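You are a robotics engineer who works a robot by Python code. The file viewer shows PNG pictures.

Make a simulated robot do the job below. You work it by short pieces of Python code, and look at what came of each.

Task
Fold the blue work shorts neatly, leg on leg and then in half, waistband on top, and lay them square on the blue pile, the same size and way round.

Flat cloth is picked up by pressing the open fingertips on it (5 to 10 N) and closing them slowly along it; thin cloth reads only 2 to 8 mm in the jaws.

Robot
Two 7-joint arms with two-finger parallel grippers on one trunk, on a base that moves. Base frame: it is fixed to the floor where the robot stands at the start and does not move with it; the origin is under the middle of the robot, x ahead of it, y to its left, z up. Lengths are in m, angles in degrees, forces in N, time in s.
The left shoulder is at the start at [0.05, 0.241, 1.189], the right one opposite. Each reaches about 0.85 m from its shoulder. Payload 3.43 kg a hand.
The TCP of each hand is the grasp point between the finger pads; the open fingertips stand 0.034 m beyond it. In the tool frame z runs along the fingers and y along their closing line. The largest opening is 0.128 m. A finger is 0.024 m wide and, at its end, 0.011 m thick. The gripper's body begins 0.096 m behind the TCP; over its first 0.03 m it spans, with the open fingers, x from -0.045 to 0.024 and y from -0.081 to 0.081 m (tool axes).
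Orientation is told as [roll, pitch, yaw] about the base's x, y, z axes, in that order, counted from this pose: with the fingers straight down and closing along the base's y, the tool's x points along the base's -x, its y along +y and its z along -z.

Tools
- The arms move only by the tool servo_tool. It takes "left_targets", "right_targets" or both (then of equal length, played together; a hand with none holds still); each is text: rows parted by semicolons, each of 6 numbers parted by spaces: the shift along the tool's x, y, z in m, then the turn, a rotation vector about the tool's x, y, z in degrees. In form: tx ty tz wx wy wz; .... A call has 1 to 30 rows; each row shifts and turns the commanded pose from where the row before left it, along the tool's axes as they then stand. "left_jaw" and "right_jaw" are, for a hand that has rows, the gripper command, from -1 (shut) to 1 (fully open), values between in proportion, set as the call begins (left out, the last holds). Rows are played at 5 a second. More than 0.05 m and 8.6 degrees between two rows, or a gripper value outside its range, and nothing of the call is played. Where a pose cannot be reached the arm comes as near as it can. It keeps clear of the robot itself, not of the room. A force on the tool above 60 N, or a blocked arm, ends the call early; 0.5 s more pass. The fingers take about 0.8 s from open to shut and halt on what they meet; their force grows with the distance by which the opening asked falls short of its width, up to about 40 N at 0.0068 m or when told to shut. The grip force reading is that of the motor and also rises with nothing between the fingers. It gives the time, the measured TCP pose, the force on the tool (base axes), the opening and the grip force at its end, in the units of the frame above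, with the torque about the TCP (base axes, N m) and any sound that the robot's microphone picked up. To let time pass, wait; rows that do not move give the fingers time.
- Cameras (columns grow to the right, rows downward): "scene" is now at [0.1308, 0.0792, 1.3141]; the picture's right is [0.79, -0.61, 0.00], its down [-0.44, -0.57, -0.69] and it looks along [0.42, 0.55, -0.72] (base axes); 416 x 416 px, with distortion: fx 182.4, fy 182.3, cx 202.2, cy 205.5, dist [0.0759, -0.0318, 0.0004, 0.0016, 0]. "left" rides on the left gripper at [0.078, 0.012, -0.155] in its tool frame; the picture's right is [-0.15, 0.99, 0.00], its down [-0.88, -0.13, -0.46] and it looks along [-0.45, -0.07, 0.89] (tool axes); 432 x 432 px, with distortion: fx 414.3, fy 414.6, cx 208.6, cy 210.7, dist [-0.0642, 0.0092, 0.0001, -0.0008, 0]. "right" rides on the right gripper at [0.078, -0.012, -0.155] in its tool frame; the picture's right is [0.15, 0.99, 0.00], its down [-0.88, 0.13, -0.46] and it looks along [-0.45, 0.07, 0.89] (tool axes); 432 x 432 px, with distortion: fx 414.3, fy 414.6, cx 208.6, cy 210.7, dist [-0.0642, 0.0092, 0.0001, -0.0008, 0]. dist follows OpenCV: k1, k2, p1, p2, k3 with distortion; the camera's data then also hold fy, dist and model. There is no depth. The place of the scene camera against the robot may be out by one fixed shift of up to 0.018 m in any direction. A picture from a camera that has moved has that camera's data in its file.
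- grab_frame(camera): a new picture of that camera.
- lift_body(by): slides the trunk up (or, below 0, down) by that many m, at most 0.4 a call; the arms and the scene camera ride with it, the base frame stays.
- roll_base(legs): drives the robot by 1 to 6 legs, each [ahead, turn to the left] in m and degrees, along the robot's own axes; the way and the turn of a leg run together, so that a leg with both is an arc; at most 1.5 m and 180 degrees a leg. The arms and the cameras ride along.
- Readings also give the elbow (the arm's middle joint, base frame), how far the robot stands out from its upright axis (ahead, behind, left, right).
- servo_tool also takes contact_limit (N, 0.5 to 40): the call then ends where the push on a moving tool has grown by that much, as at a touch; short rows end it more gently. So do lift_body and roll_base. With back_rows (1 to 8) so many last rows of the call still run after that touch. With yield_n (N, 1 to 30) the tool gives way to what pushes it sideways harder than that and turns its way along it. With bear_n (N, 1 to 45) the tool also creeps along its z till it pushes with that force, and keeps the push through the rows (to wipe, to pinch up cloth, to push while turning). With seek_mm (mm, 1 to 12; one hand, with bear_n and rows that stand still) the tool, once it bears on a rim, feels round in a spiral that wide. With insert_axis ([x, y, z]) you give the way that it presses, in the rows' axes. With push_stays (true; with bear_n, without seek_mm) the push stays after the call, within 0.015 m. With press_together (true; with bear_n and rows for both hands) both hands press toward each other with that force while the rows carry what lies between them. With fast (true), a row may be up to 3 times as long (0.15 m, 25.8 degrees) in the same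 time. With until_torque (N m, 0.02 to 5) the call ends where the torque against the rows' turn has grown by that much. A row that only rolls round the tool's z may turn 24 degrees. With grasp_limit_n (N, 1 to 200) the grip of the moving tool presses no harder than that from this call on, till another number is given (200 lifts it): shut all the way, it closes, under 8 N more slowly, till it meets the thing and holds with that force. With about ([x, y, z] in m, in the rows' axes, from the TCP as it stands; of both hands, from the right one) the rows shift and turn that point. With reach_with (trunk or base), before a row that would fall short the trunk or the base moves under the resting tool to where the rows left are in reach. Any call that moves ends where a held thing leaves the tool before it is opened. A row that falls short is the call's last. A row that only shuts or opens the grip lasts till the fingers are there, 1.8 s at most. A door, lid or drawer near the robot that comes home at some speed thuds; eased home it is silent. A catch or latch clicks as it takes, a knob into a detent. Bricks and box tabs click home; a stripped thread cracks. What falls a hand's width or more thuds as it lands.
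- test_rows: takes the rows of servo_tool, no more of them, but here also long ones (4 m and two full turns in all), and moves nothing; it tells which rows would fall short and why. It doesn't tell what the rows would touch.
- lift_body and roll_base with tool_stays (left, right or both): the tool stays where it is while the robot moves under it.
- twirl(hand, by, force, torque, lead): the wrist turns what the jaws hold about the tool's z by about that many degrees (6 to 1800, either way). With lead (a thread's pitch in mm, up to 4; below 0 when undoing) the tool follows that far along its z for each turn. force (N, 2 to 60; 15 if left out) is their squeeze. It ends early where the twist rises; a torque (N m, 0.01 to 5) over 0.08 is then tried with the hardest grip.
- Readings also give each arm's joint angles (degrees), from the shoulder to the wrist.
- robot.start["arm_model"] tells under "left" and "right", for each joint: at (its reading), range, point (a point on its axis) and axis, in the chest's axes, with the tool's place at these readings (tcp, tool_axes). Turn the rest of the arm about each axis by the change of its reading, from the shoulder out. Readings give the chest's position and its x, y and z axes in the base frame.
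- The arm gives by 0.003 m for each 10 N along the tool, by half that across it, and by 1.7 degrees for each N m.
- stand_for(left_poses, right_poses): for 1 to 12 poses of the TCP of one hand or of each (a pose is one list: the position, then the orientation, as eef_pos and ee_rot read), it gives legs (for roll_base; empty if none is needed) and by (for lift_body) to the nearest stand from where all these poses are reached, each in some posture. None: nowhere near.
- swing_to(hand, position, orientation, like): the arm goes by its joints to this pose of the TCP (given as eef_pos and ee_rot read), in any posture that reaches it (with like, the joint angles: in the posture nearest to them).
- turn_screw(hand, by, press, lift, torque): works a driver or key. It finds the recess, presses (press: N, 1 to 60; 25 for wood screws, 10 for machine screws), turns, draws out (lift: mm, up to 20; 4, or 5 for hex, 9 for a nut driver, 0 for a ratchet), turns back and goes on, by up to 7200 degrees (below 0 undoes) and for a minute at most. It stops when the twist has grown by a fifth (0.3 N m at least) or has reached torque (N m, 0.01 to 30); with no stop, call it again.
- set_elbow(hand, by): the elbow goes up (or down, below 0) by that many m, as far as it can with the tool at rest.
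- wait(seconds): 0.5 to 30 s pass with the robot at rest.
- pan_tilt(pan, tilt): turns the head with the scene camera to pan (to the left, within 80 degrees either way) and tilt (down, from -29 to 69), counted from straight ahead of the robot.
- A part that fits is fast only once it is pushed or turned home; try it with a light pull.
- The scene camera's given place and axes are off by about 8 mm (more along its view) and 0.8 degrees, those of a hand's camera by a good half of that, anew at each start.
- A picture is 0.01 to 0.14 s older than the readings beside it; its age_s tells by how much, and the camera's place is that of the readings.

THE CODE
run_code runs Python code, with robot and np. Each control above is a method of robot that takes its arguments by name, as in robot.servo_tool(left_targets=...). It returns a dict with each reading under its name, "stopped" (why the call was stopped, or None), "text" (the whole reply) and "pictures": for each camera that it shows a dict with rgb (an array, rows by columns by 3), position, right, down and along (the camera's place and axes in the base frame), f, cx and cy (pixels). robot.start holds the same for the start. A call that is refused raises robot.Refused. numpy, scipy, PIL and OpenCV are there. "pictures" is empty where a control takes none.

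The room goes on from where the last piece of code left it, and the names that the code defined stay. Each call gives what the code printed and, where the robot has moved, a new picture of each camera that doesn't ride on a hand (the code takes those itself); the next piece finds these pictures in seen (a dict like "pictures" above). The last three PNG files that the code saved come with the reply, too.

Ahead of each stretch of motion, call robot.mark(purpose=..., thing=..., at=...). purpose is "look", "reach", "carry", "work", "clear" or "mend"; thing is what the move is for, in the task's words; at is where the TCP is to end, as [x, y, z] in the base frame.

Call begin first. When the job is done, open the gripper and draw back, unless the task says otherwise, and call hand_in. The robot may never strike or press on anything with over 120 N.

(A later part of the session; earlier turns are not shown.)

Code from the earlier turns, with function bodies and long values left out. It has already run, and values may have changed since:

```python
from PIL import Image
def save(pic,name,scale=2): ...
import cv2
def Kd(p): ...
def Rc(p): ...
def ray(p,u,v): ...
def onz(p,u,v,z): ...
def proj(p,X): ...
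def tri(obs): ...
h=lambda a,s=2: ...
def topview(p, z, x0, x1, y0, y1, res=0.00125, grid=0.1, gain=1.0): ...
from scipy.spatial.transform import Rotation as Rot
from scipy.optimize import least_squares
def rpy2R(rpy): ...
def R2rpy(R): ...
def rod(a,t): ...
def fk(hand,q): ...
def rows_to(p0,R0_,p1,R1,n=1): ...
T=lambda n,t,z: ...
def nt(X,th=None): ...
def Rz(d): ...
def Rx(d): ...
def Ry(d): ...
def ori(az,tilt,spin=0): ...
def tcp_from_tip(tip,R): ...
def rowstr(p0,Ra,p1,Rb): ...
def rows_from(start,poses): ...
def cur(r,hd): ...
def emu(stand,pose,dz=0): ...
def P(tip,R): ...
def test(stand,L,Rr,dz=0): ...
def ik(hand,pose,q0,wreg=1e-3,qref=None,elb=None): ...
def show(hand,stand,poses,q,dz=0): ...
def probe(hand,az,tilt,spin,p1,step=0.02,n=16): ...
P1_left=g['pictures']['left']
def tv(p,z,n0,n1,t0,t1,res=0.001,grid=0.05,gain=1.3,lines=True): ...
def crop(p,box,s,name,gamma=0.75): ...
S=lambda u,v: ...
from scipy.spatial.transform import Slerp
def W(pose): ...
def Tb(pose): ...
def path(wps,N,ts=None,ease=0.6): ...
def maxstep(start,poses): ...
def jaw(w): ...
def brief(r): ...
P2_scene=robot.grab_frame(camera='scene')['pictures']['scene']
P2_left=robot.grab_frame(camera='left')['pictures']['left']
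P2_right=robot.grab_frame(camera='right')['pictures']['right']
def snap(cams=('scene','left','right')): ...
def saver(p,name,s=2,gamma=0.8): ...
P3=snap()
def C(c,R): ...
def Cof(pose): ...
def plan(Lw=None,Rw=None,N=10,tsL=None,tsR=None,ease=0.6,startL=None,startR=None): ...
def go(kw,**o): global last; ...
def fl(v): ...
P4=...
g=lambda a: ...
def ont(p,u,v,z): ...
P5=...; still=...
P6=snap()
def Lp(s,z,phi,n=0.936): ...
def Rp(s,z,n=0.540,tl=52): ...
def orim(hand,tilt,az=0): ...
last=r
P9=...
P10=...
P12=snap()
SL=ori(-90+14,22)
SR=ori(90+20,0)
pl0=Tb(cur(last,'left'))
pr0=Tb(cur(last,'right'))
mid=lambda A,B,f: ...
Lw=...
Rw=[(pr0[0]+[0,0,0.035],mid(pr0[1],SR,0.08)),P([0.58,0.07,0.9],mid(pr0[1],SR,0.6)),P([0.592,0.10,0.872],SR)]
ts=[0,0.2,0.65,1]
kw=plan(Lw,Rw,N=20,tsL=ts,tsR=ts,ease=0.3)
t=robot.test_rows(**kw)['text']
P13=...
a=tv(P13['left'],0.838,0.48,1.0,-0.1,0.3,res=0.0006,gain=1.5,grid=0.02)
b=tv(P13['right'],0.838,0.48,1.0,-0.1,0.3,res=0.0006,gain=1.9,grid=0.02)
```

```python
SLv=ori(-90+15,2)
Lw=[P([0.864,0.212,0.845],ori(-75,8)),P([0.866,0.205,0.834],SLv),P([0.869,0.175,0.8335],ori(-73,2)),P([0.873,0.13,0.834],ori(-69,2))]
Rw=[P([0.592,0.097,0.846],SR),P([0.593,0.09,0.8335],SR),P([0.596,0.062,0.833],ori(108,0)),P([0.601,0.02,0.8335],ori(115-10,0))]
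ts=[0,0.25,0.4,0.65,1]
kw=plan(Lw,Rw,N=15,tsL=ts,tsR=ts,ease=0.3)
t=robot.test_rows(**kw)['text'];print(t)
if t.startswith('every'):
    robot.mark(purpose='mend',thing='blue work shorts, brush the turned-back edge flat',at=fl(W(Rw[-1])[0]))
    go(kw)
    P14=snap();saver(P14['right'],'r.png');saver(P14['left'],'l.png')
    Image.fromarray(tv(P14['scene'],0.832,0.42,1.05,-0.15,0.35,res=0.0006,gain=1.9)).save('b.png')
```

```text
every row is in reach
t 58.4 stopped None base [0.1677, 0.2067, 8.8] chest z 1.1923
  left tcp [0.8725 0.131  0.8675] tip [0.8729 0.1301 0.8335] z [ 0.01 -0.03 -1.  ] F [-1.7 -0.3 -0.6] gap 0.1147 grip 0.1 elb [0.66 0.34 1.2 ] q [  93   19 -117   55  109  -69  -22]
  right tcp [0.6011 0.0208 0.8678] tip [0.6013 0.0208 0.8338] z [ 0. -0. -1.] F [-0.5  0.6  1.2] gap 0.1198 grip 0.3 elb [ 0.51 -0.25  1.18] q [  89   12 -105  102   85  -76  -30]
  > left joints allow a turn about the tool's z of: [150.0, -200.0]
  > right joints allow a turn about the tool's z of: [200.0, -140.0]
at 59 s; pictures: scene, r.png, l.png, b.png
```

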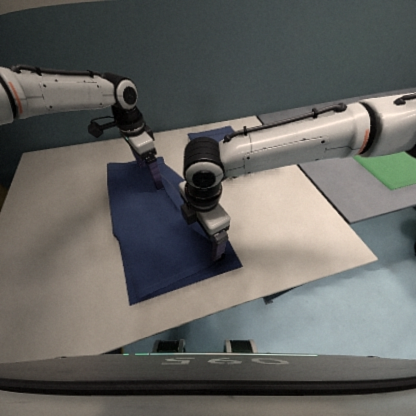

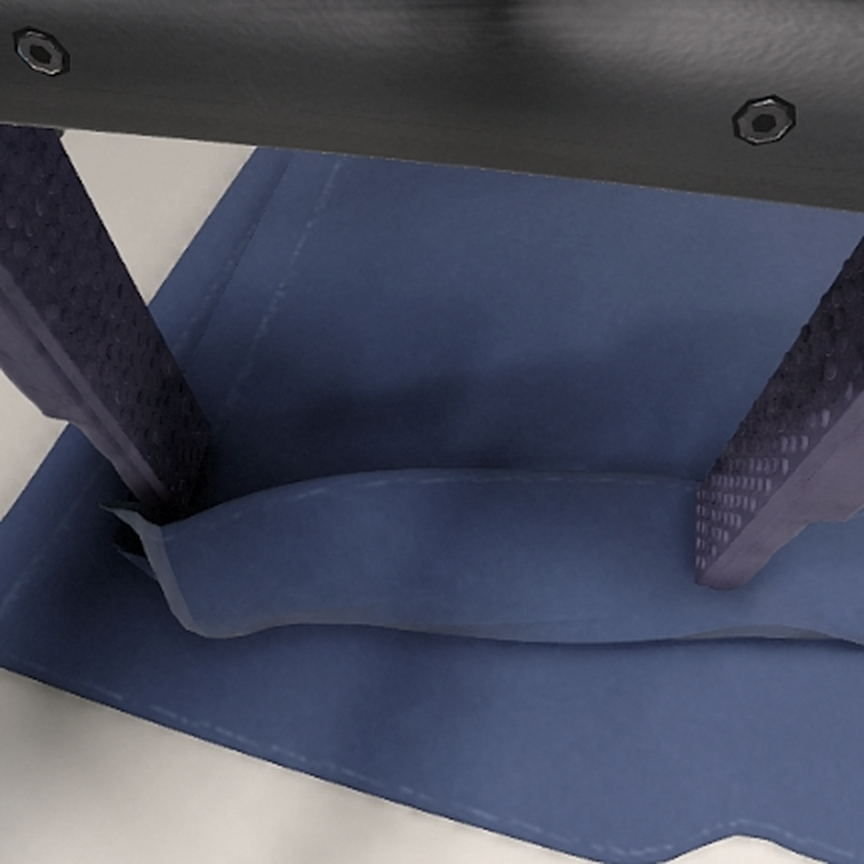

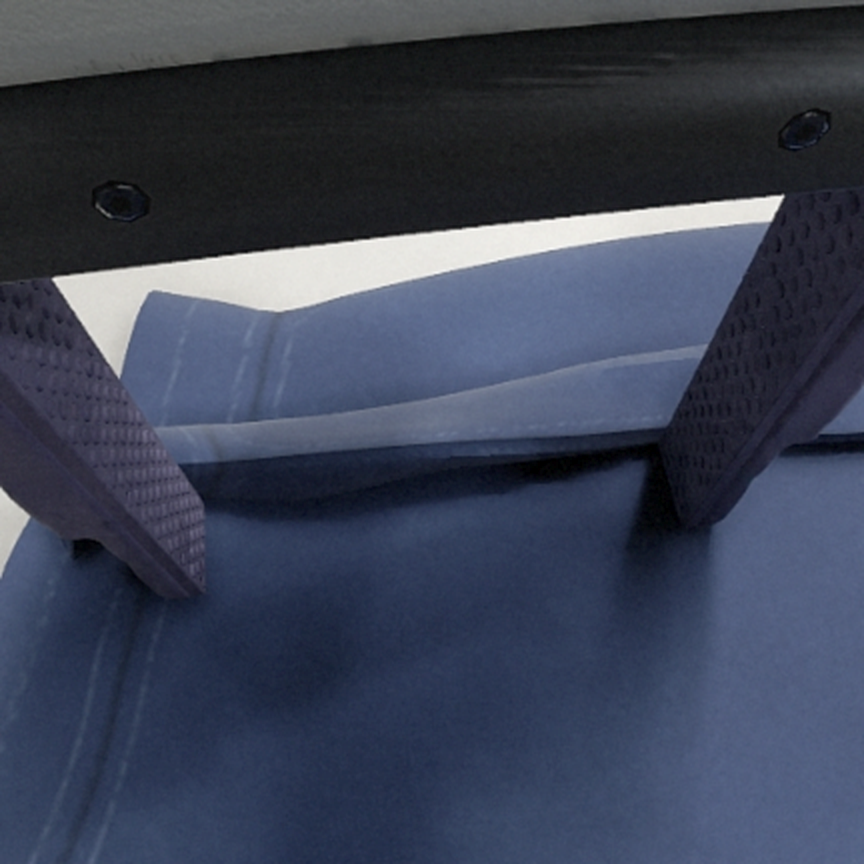

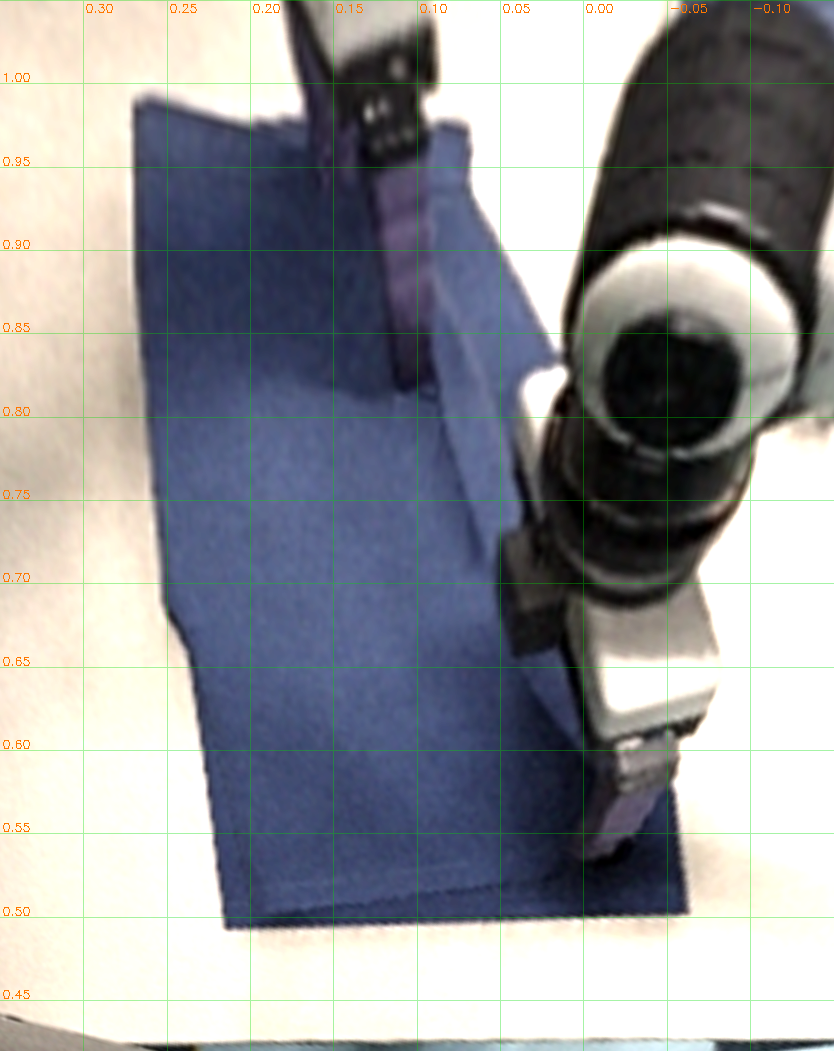

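```python
Lw=[P([0.877,0.098,0.834],ori(-65,5)),P([0.881,0.07,0.837],ori(-62,9))]
Rw=[P([0.602,-0.008,0.8335],ori(104,0)),P([0.602,-0.034,0.836],ori(103,0))]
kw=plan(Lw,Rw,N=7,ease=0.4)
t=robot.test_rows(**kw)['text'];print(t)
if t.startswith('every'):
    robot.mark(purpose='mend',thing='blue work shorts, brush the turned-back edge flat',at=fl(W(Rw[-1])[0]))
    go(kw)
    P15=snap();saver(P15['right'],'r.png');saver(P15['left'],'l.png')
    Image.fromarray(tv(P15['scene'],0.832,0.42,1.05,-0.15,0.35,res=0.0006,gain=1.9)).save('b.png')
```

```text
every row is in reach
t 60.4 stopped None base [0.1677, 0.2067, 8.8] chest z 1.1966
  left tcp [0.8787 0.0747 0.871 ] tip [0.8812 0.07   0.8374] z [ 0.07 -0.14 -0.99] F [-1.8  1.6 -0.4] gap 0.1147 grip 0.1 elb [0.66 0.31 1.2 ] q [  92   15 -116   53  109  -62  -13]
  right tcp [ 0.6019 -0.0343  0.8698] tip [ 0.6018 -0.0342  0.8358] z [-0.  0. -1.] F [ 0.5  1.2 -0.9] gap 0.1198 grip 0.1 elb [ 0.48 -0.3   1.19] q [  89   21 -106  105   85  -75  -34]
  > left joints allow a turn about the tool's z of: [160.0, -190.0]
  > right joints allow a turn about the tool's z of: [210.0, -130.0]
at 60 s; pictures: scene, r.png, l.png, b.png
```

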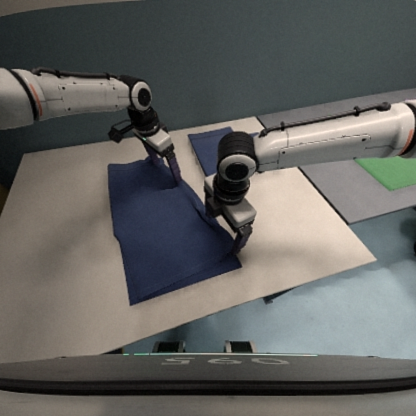

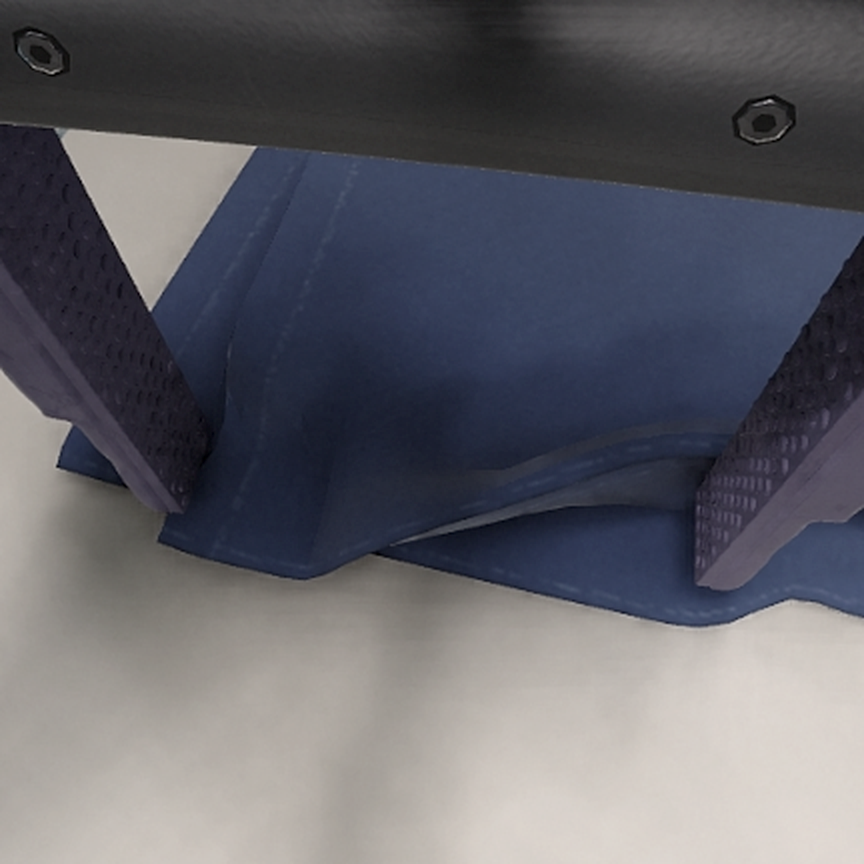

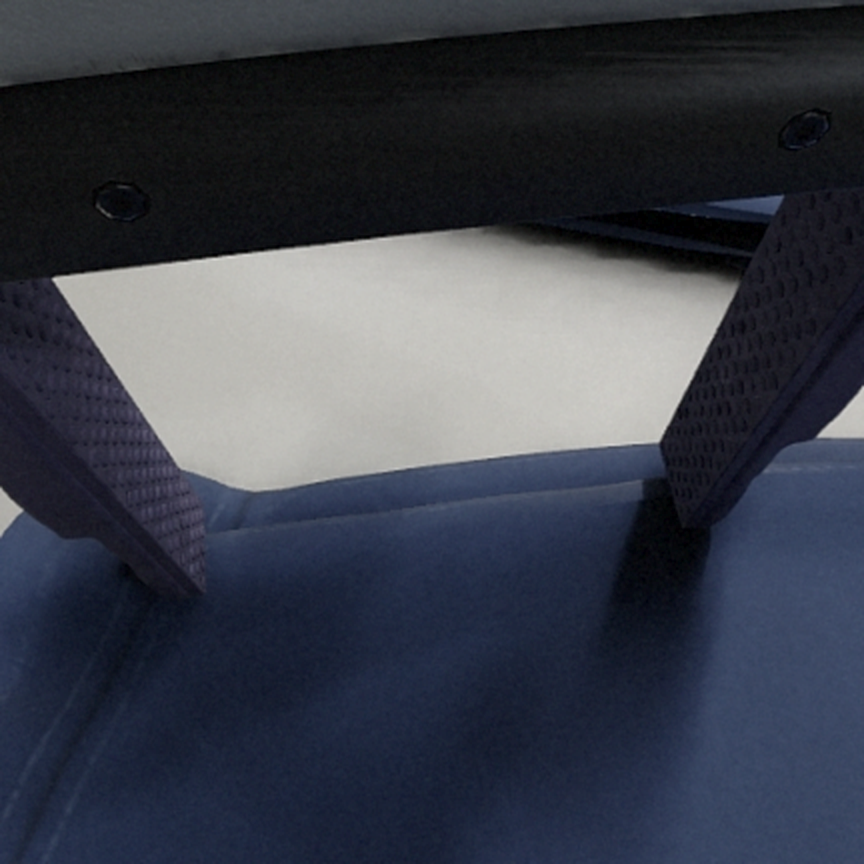

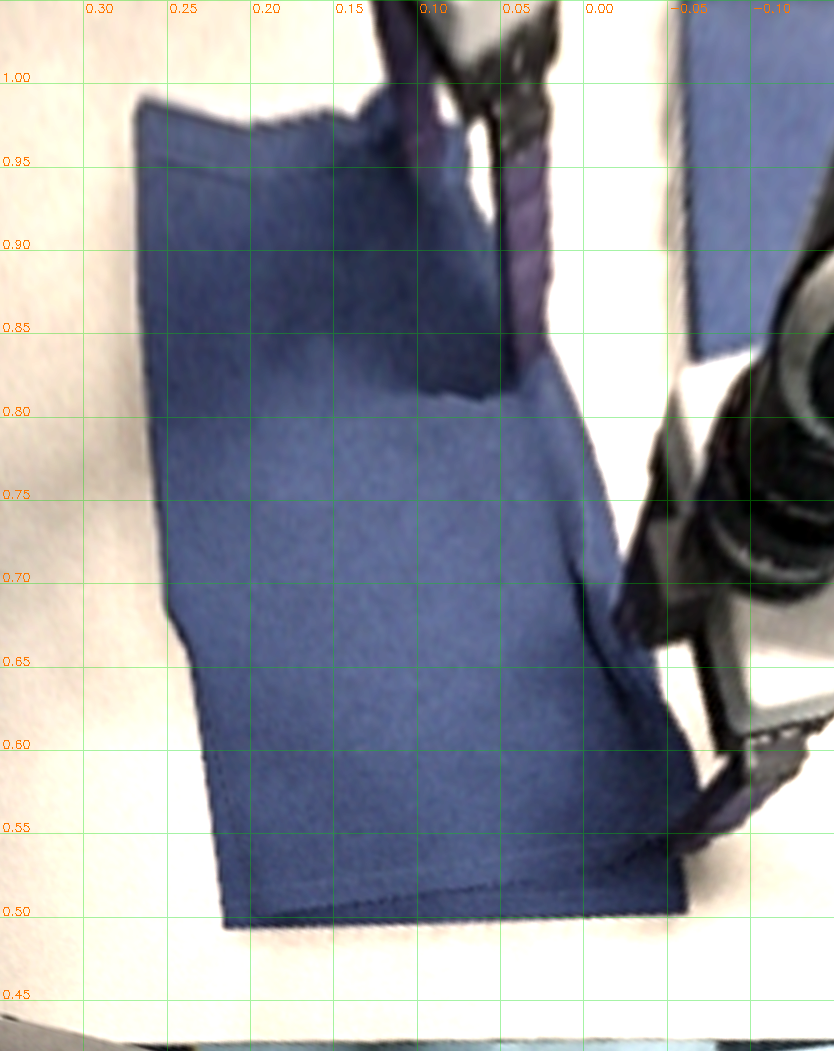

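```python
pl0=Tb(cur(last,'left'));pr0=Tb(cur(last,'right'))
ML=orim('left',0);MR=orim('right',0)
Lw=[(pl0[0]+[-0.003,0.002,0.03],pl0[1]),P([0.82,0.15,0.905],mid(pl0[1],ML,0.6)),P([0.74,0.225,0.905],Rz(2)@ML)]
Rw=[(pr0[0]+[0,-0.008,0.02],pr0[1]),P([0.605,-0.045,0.885],mid(pr0[1],MR,0.5)),P([0.62,-0.035,0.905],Rz(2)@MR)]
ts=[0,0.25,0.62,1]
kw=plan(Lw,Rw,N=10,tsL=ts,tsR=ts,ease=0.4)
t=robot.test_rows(**kw)['text'];print(t)
if t.startswith('every'):
    robot.mark(purpose='reach',thing='blue work shorts, middle line',at=fl(W(Lw[-1])[0]))
    go(kw)
    P16=snap();saver(P16['right'],'r.png');saver(P16['left'],'l.png')
    Image.fromarray(tv(P16['scene'],0.832,0.42,1.05,-0.15,0.35,res=0.0006,gain=1.9)).save('b.png')
```

```text
every row is in reach
t 62.8 stopped None base [0.1677, 0.2067, 8.8] chest z 1.189
  left tcp [0.7397 0.2249 0.9378] tip [0.7399 0.2247 0.9038] z [ 0.01 -0.01 -1.  ] F [-0.9 -0.6  1.5] gap 0.1147 grip 0.0 elb [0.62 0.49 1.26] q [ 112   47 -122  106  101  -71  -19]
  right tcp [ 0.62   -0.0346  0.9387] tip [ 0.6199 -0.0346  0.9047] z [-0. -0. -1.] F [0.8 0.4 0.6] gap 0.1195 grip 0.1 elb [ 0.48 -0.3   1.22] q [ 96  21 -99 104  94 -82 -26]
  > left joints allow a turn about the tool's z of: [150.0, -190.0]
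  > right joints allow a turn about the tool's z of: [200.0, -140.0]
at 63 s; pictures: scene, r.png, l.png, b.png
```

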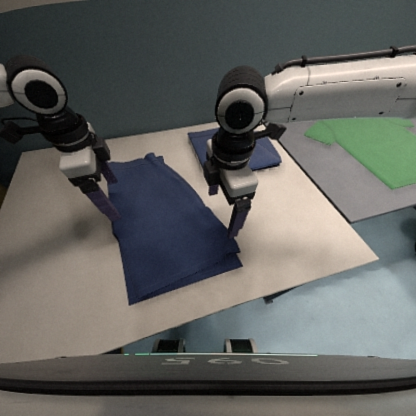

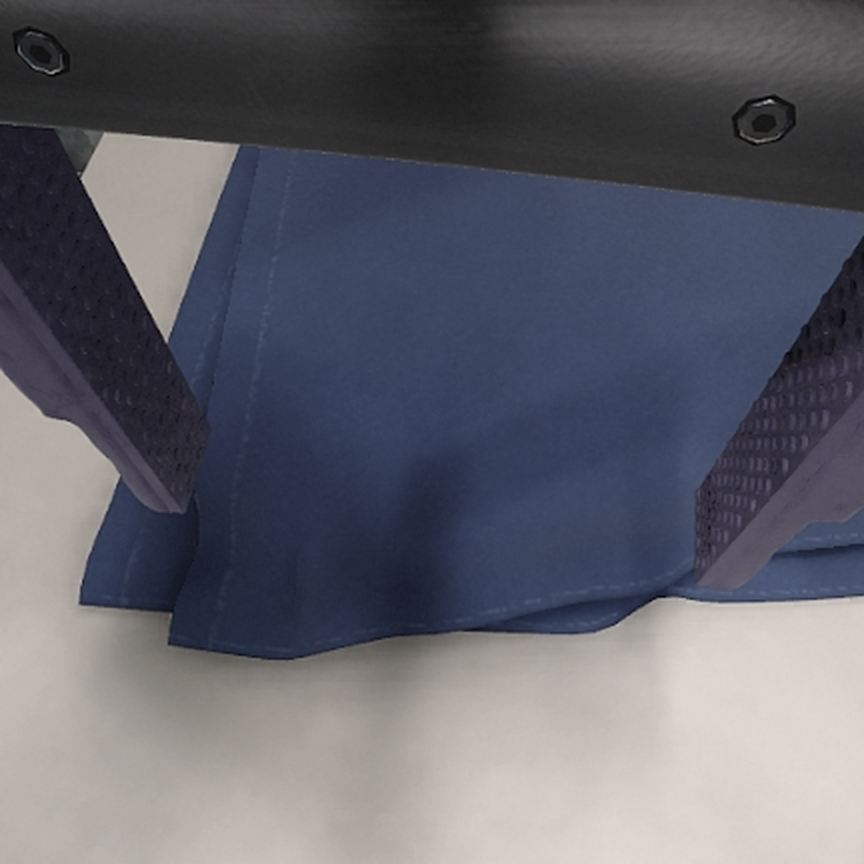

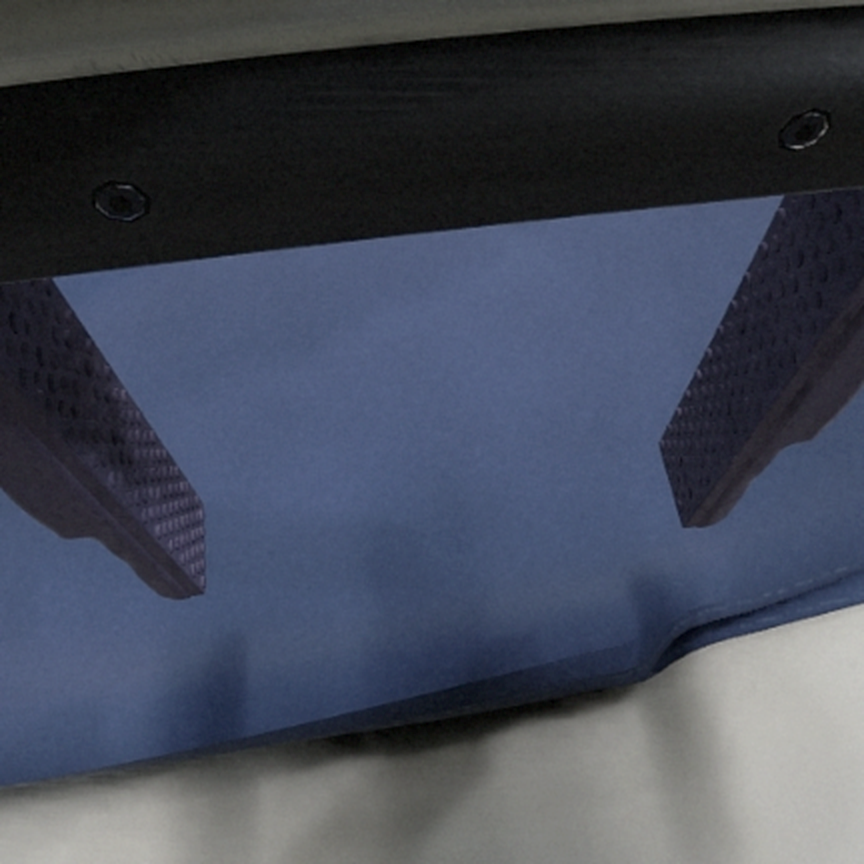

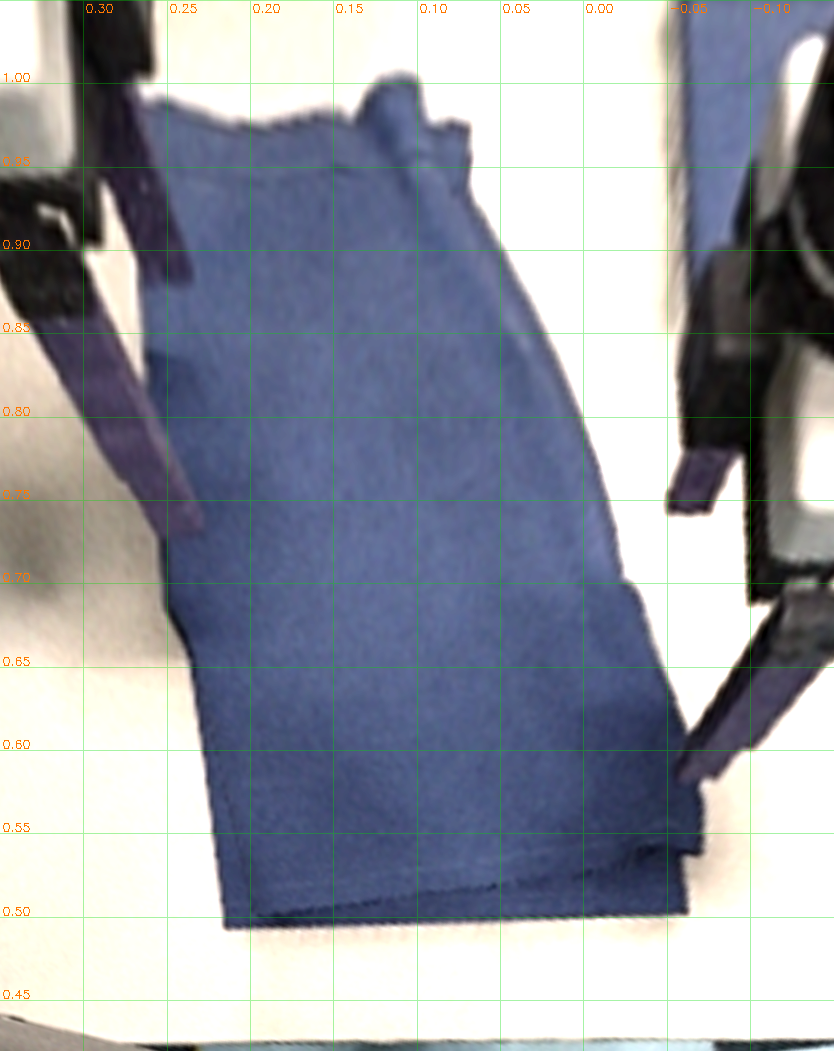

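```python
crop(P16['scene'],(100,135,200,215),9,'c.png',0.55)
a=tv(P16['left'],0.834,0.48,0.9,-0.1,0.3,res=0.0006,gain=1.5,grid=0.02);b=tv(P16['right'],0.832,0.48,0.9,-0.1,0.3,res=0.0006,gain=1.9,grid=0.02)
Image.fromarray(np.hstack([a,b])).save('b.png')
for nm,obs in [('top outer hem',[(P15['right'],g(158),g(542)),(P16['right'],g(168),g(644))]),('low outer hem',[(P15['right'],g(57),g(467)),(P16['right'],g(80),g(603))])]:
    X,e=tri(obs);print(nm,nt(X).round(4),e)
```

```text
top outer hem [ 0.5259 -0.0623  0.8054] [0.0, 0.0]
low outer hem [ 0.5016 -0.0592  0.8298] [0.0001, 0.0001]
at 63 s; pictures: c.png, b.png
```

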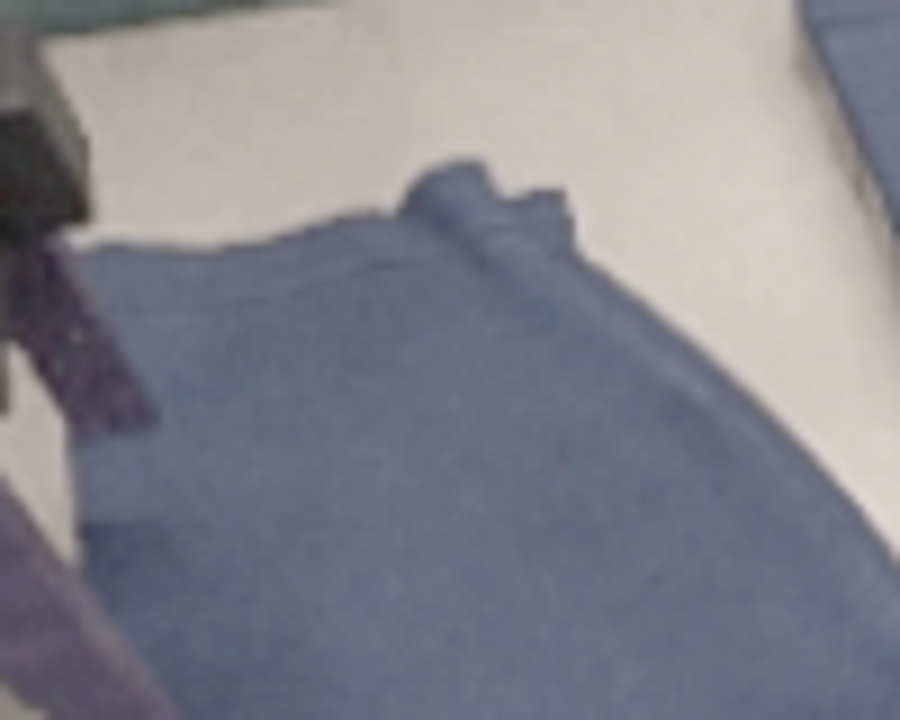

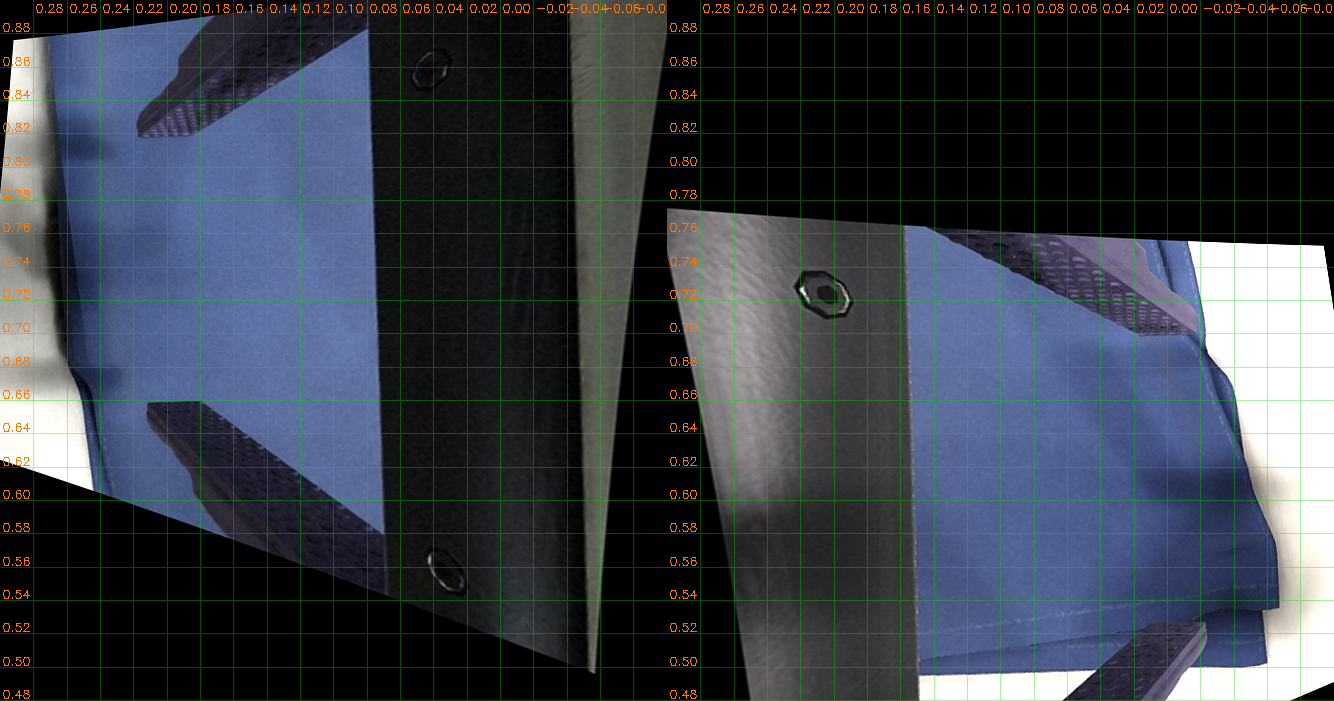

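```python
def tile(p,c,half,s,gamma=0.6):
    u0,v0=int(c[0]-half[0]),int(c[1]-half[1])
    im=Image.fromarray(p['rgb']).crop((u0,v0,u0+2*half[0],v0+2*half[1])).resize((2*half[0]*s,2*half[1]*s),Image.BICUBIC).point(lambda v:min(255,int(255*(v/255)**gamma)))
    a=np.array(im).copy()
    for u in range(u0,u0+2*half[0]):
        if u%10==0:
            x=int((u-u0+0.5)*s);cv2.line(a,(x,0),(x,8),(255,0,0),1);cv2.putText(a,str(u),(x-12,20),0,0.4,(255,0,0))
    for v in range(v0,v0+2*half[1]):
        if v%10==0:
            y=int((v-v0+0.5)*s);cv2.line(a,(0,y),(8,y),(255,0,0),1);cv2.putText(a,str(v),(10,y+4),0,0.4,(255,0,0))
    print('origin',u0,v0,'scale',s)
    return a
Image.fromarray(tile(P12['scene'],(236,150),(56,42),9)).save('a.png')
Image.fromarray(tile(P2_scene,(156,122),(56,42),9)).save('b.png')
Image.fromarray(tile(P6['scene'],(350,178),(62,42),8)).save('c.png')
```

```text
origin 180 108 scale 9
origin 100 80 scale 9
origin 288 136 scale 8
at 63 s; pictures: a.png, b.png, c.png
```

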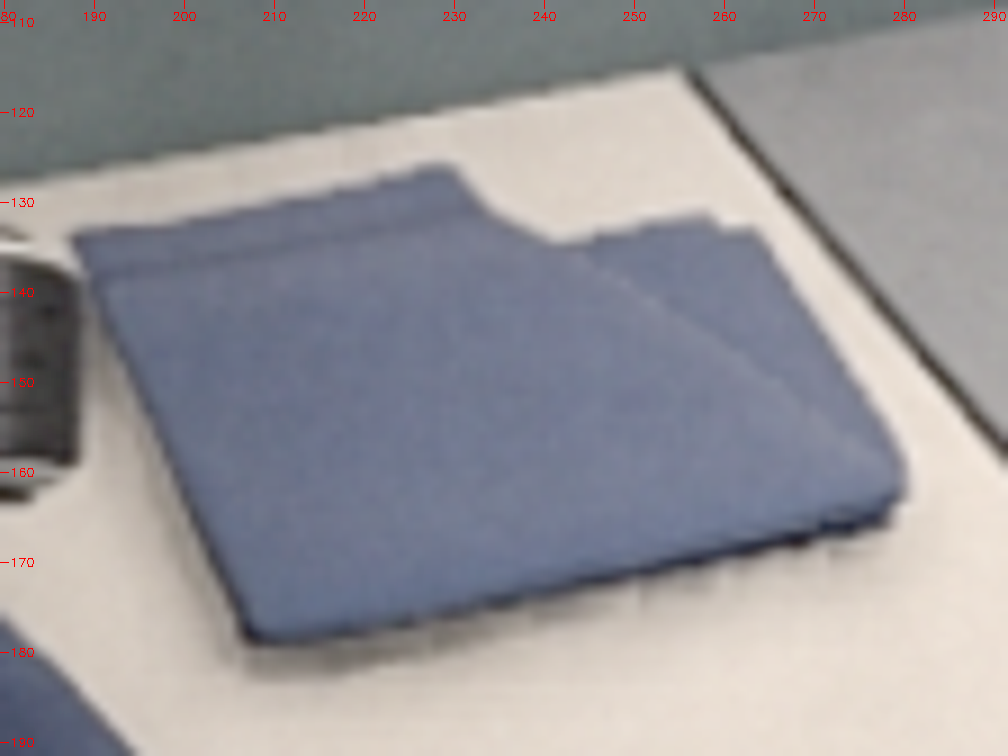

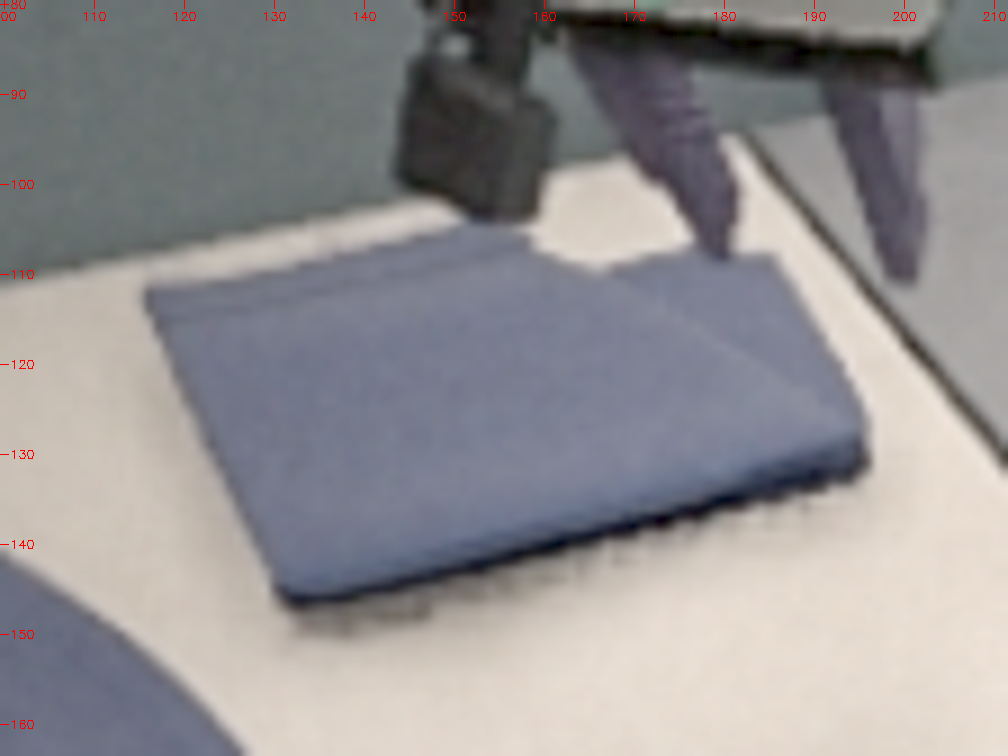

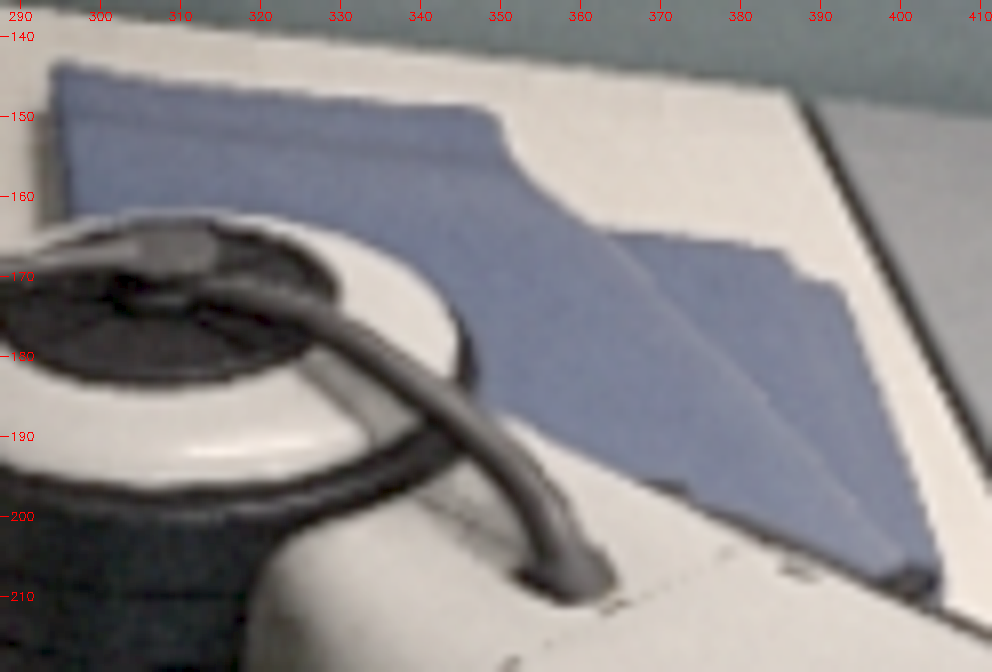

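```python
A_=lambda x,y:(180+(x+.5)/9-.5,108+(y+.5)/9-.5)
B_=lambda x,y:(100+(x+.5)/9-.5,80+(y+.5)/9-.5)
C_=lambda x,y:(288+(x+.5)/8-.5,136+(y+.5)/8-.5)
H=lambda x,y:(h(x),h(y));G=lambda x,y:(g(x),g(y))
OBS={
'FR':[('s',P12['scene'],A_(684,65)),('s',P2_scene,B_(735,131)),('s',P6['scene'],C_(789,90)),('s',P0_scene,S(885,272)),('l',P1_left,H(400,599)),('l',P2_left,H(690,392))],
'FL':[('s',P3['scene'],(130+190.5/9-.5,110+78.5/9-.5)),('s',P10['scene'],H(47,307)),('l',P4['left'],G(86,485)),('l',P5['left'],G(73,408)),('l',P6['left'],G(33,418))],
'NL':[('r',P2_right,H(729,475)),('r',P3['right'],H(583,317)),('r',P4['right'],G(106,587)),('r',P5['right'],G(106,475)),('s',P3['scene'],H(80,552)),('r',P12['right'],G(335,491))],
'Rin0':[('l',P0_left,H(343,238)),('r',P2_right,H(452,313)),('s',P3['scene'],H(378,565)),('s',P2_scene,H(106,497))],
'Rout0':[('r',P0_right,H(555,347)),('s',P3['scene'],H(626,628)),('s',P0_scene,H(570,513))],
'crotch0':[('l',P0_left,H(577,476)),('s',P2_scene,H(80,402)),('s',P0_scene,H(424,373)),('s',P4['scene'],H(384,432))],
'Rout1':[('r',P16['right'],G(80,603)),('r',P15['right'],G(57,467)),('s',P9['scene'],H(485,533)),('s',P6['scene'],H(620,612))],
'Rin1':[('r',P12['right'],G(330,543)),('r',P13['right'],G(376,176)),('s',P9['scene'],H(258,609)),('s',P6['scene'],H(375,559))],
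'pWL':[('s',P12['scene'],A_(70,235)),('s',P2_scene,B_(143,288)),('s',P6['scene'],C_(52,62)),('s',P0_scene,S(268,168))],
'pWR':[('s',P12['scene'],A_(452,163)),('s',P6['scene'],C_(495,108)),('l',P1_left,H(521,523)),('l',P2_left,H(851,305))],
'pH1':[('s',P12['scene'],A_(757,229)),('s',P2_scene,B_(776,255)),('s',P6['scene'],C_(841,285)),('s',P0_scene,S(866,380)),('l',P1_left,H(330,519)),('l',P2_left,H(630,330))],
'pH2':[('s',P12['scene'],A_(708,212)),('s',P6['scene'],C_(781,250)),('l',P1_left,H(360,523)),('l',P2_left,H(665,330))],
'pNR':[('s',P12['scene'],A_(907,480)),('s',P2_scene,B_(868,425)),('s',P6['scene'],C_(938,565)),('s',P0_scene,S(880,560)),('l',P1_left,H(181,367)),('l',P2_left,H(489,204))],
'pNL':[('s',P12['scene'],A_(252,625)),('s',P2_scene,B_(280,580)),('s',P0_scene,S(222,398)),('l',P1_left,H(606,133))],
}
def corr(p,e):
    R=Rc(p);q=dict(p);R2=R@Rot.from_rotvec(e[3:]).as_matrix()
    q['position']=np.array(p['position'])+R@e[:3];q['right'],q['down'],q['along']=R2.T;return q
names=list(OBS);X0=np.array([tri([(p,*uv) for c_,p,uv in OBS[k]])[0] for k in names])
# fingertip corners seen by the hand cameras
tips=[]
for hd,pic,rd,uvs in [('l',P4['left'],None,[(-1,G(556,546)),(1,G(341,576))]),('r',P4['right'],None,[(-1,G(545,563)),(1,G(329,533))])]:
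    pass
def res(x):
    E={'s':x[0:6],'l':x[6:12],'r':x[12:18]};X=x[18:].reshape(-1,3);out=[]
    for i,k in enumerate(names):
        for c_,p,uv in OBS[k]:
            w=(1/0.5 if c_=='s' else 1/0.8)*(0.4 if k in('pNR','pNL') else 1)
            out+=list((proj(corr(p,E[c_]),X[i])[0]-uv)*w)
        if k in('FR','FL','NL'): out.append((X[i,2]-0.82)/0.001)
    out+=list(E['s']/np.r_[[0.008]*3,[0.012]*3])+list(E['l']/np.r_[[0.003]*3,[0.006]*3])+list(E['r']/np.r_[[0.003]*3,[0.006]*3])
    return np.array(out)
sol=least_squares(res,np.r_[np.zeros(18),X0.ravel()],loss='soft_l1')
EE={'scene':sol.x[:6],'left':sol.x[6:12],'right':sol.x[12:18]};XX=dict(zip(names,sol.x[18:].reshape(-1,3)))
print({k:np.r_[v[:3]*1000,np.degrees(v[3:])].round(2) for k,v in EE.items()},np.sqrt(np.mean(res(sol.x)**2)))
for k in names: print(k,nt(XX[k]).round(3))
```

```text
{'scene': array([-8.94,  0.6 ,  3.31, -0.33,  0.16,  0.11]), 'left': array([-1.22,  1.57,  3.17,  0.07,  0.04, -0.48]), 'right': array([-0.06, -1.01,  3.92, -0.07, -0.16, -0.1 ])} 0.9282543816473625
FR [ 1.147 -0.396  0.82 ]
FL [1.138 0.58  0.82 ]
NL [0.424 0.576 0.82 ]
Rin0 [0.486 0.221 0.823]
Rout0 [ 0.486 -0.06   0.829]
crotch0 [0.673 0.257 0.822]
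Rout1 [ 0.502 -0.058  0.825]
Rin1 [0.492 0.225 0.823]
pWL [ 1.07  -0.048  0.841]
pWR [ 1.072 -0.238  0.842]
pH1 [ 0.991 -0.36   0.834]
pH2 [ 1.01  -0.344  0.834]
pNR [ 0.806 -0.331  0.844]
pNL [ 0.798 -0.057  0.851]
at 63 s; pictures: none, as the robot has not moved
```

```python
ML2=Rz(2)@ML;MR2=Rz(2)@MR
gl=np.array([0.711,0.226]);gr=np.array([0.720,0.021])
Lw=[P([*gl,0.865],ML2),P([*gl,0.833],ML2)]
Rw=[P([0.70,0.01,0.885],MR2),P([*gr,0.86],MR2),P([*gr,0.833],MR2)]
kw=plan(Lw,Rw,N=9,tsL=[0,0.7,1],tsR=[0,0.48,0.72,1],ease=0.5)
t=robot.test_rows(**kw)['text'];print(t)
# dry test of all that follows
def om(hd,tl,az=2): return orim(hd,tl,az)
seqL=Lw+[P([*gl,0.95],om('left',15)),P([0.72,0.21,1.06],om('left',35)),P([0.82,0.1,1.1],om('left',52)),P([1.01,-0.085,1.09],om('left',64)),P([1.015,-0.085,1.045],om('left',64)),P([0.93,-0.087,0.96],om('left',64)),P([0.835,-0.09,0.875],om('left',62))]
seqR=[Rw[1],Rw[2]]+[P([*gr,0.95],om('right',15)),P([0.729,0.005,1.06],om('right',35)),P([0.829,-0.105,1.1],om('right',52)),P([1.019,-0.29,1.09],om('right',64)),P([1.024,-0.29,1.045],om('right',64)),P([0.939,-0.292,0.96],om('right',64)),P([0.844,-0.295,0.875],om('right',62))]
t2=robot.test_rows(left_targets=rows_from(cur(last,'left'),[W(x) for x in seqL]),right_targets=rows_from(cur(last,'right'),[W(x) for x in seqR]))['text'];print(t2)
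if t.startswith('every') and t2.startswith('every'):
    robot.mark(purpose='reach',thing='blue work shorts, fold line',at=fl(W(Lw[-1])[0]))
    go(kw,left_jaw=jaw(0.076),right_jaw=jaw(0.076))
    go(dict(left_targets=still(5),right_targets=still(5)),bear_n=8)
    P17=snap();saver(P17['right'],'r.png');saver(P17['left'],'l.png')
```

```text
every row is in reach
every row is in reach
t 65.3 stopped None base [0.1677, 0.2067, 8.8] chest z 1.1893
  left tcp [0.7106 0.2266 0.8668] tip [0.7104 0.2268 0.8328] z [-0.01  0.   -1.  ] F [-0.9 -0.   0.3] gap 0.0756 grip 0.0 elb [0.62 0.48 1.23] q [ 104   47 -124  110   92  -65  -13]
  right tcp [0.7201 0.0207 0.8674] tip [0.7202 0.0205 0.8334] z [ 0.   -0.01 -1.  ] F [ 0.7 -0.2  0.5] gap 0.0775 grip 0.1 elb [ 0.52 -0.2   1.17] q [  87    0 -102   68   91  -78  -40]
  > left joints allow a turn about the tool's z of: [160.0, -180.0]
  > right joints allow a turn about the tool's z of: [210.0, -130.0]
t 66.5 stopped None base [0.1677, 0.2067, 8.8] chest z 1.1895
  left tcp [0.7107 0.2262 0.8588] tip [0.7106 0.2264 0.8248] z [-0.  0. -1.] F [-2.6  2.1  6.9] gap 0.0756 grip 0.1 elb [0.63 0.48 1.23] q [ 103   47 -124  109   90  -64  -12]
  right tcp [0.7201 0.0207 0.8585] tip [0.7202 0.0205 0.8245] z [ 0.   -0.01 -1.  ] F [ 0.7 -0.7  8.7] gap 0.0749 grip 1.5 elb [ 0.52 -0.2   1.16] q [  86    0 -102   68   90  -77  -40]
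  > left joints allow a turn about the tool's z of: [160.0, -180.0]
  > right joints allow a turn about the tool's z of: [210.0, -130.0]
at 67 s; pictures: scene, r.png, l.png
```

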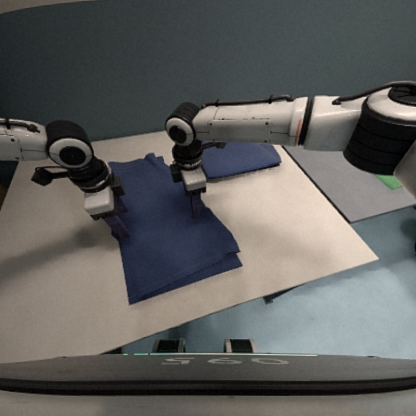

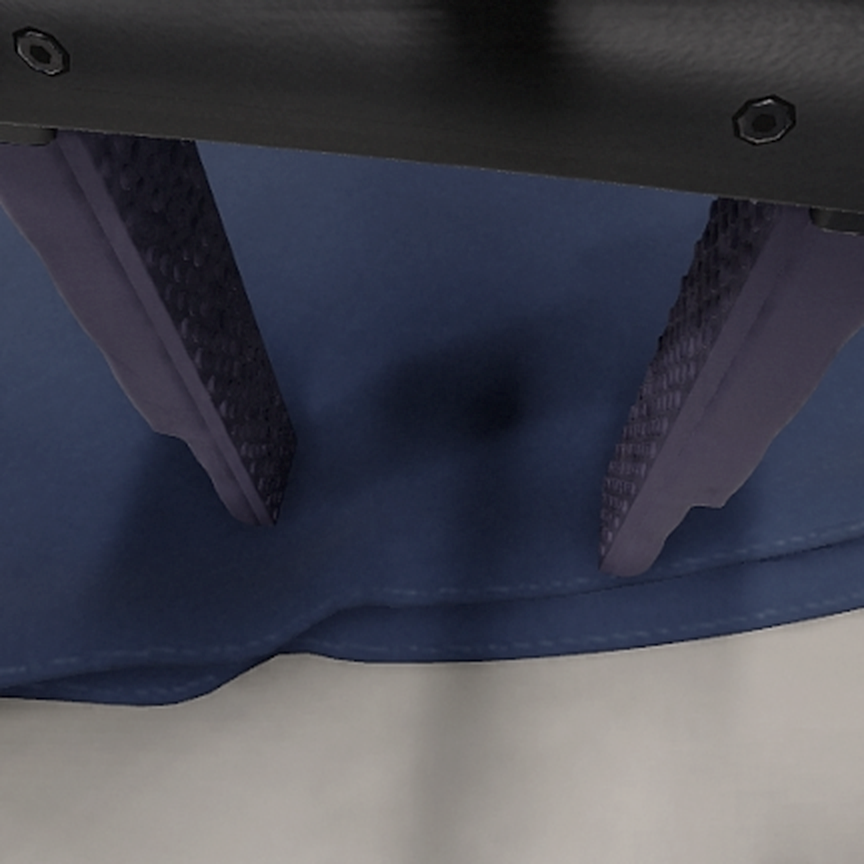

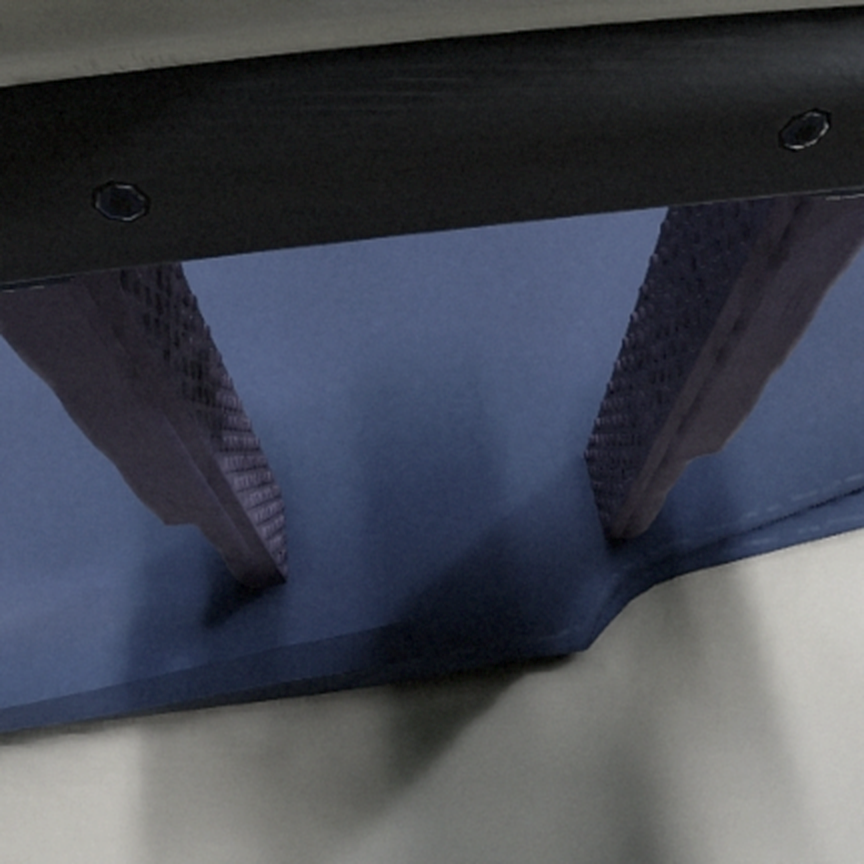

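```python
robot.mark(purpose='work',thing='blue work shorts, pinch the fold line',at=fl(last['left_eef_pos']))
go(dict(left_targets=still(3),right_targets=still(3)),left_jaw=-1,right_jaw=-1,grasp_limit_n=7.5,bear_n=8)
P18=snap();saver(P18['right'],'r.png');saver(P18['left'],'l.png')
Image.fromarray(tv(corr(P18['scene'],EE['scene']),0.828,0.42,1.05,-0.15,0.35,res=0.0006,gain=1.9)).save('b.png')
```

```text
t 72.2 stopped None base [0.1677, 0.2067, 8.8] chest z 1.1893
  left tcp [0.7105 0.2259 0.8587] tip [0.7103 0.2259 0.8247] z [-0. -0. -1.] F [-2.8 -1.4  7.8] gap 0.0134 grip 5.8 elb [0.63 0.48 1.23] q [ 102   47 -124  109   90  -64  -13]
  right tcp [0.7212 0.0216 0.8594] tip [0.7213 0.0215 0.8254] z [ 0. -0. -1.] F [0.2 0.  8.3] gap 0.0168 grip 4.2 elb [ 0.52 -0.2   1.16] q [  85    0 -102   67   90  -77  -40]
  > left joints allow a turn about the tool's z of: [160.0, -180.0]
  > right joints allow a turn about the tool's z of: [210.0, -130.0]
at 72 s; pictures: scene, r.png, l.png, b.png
```

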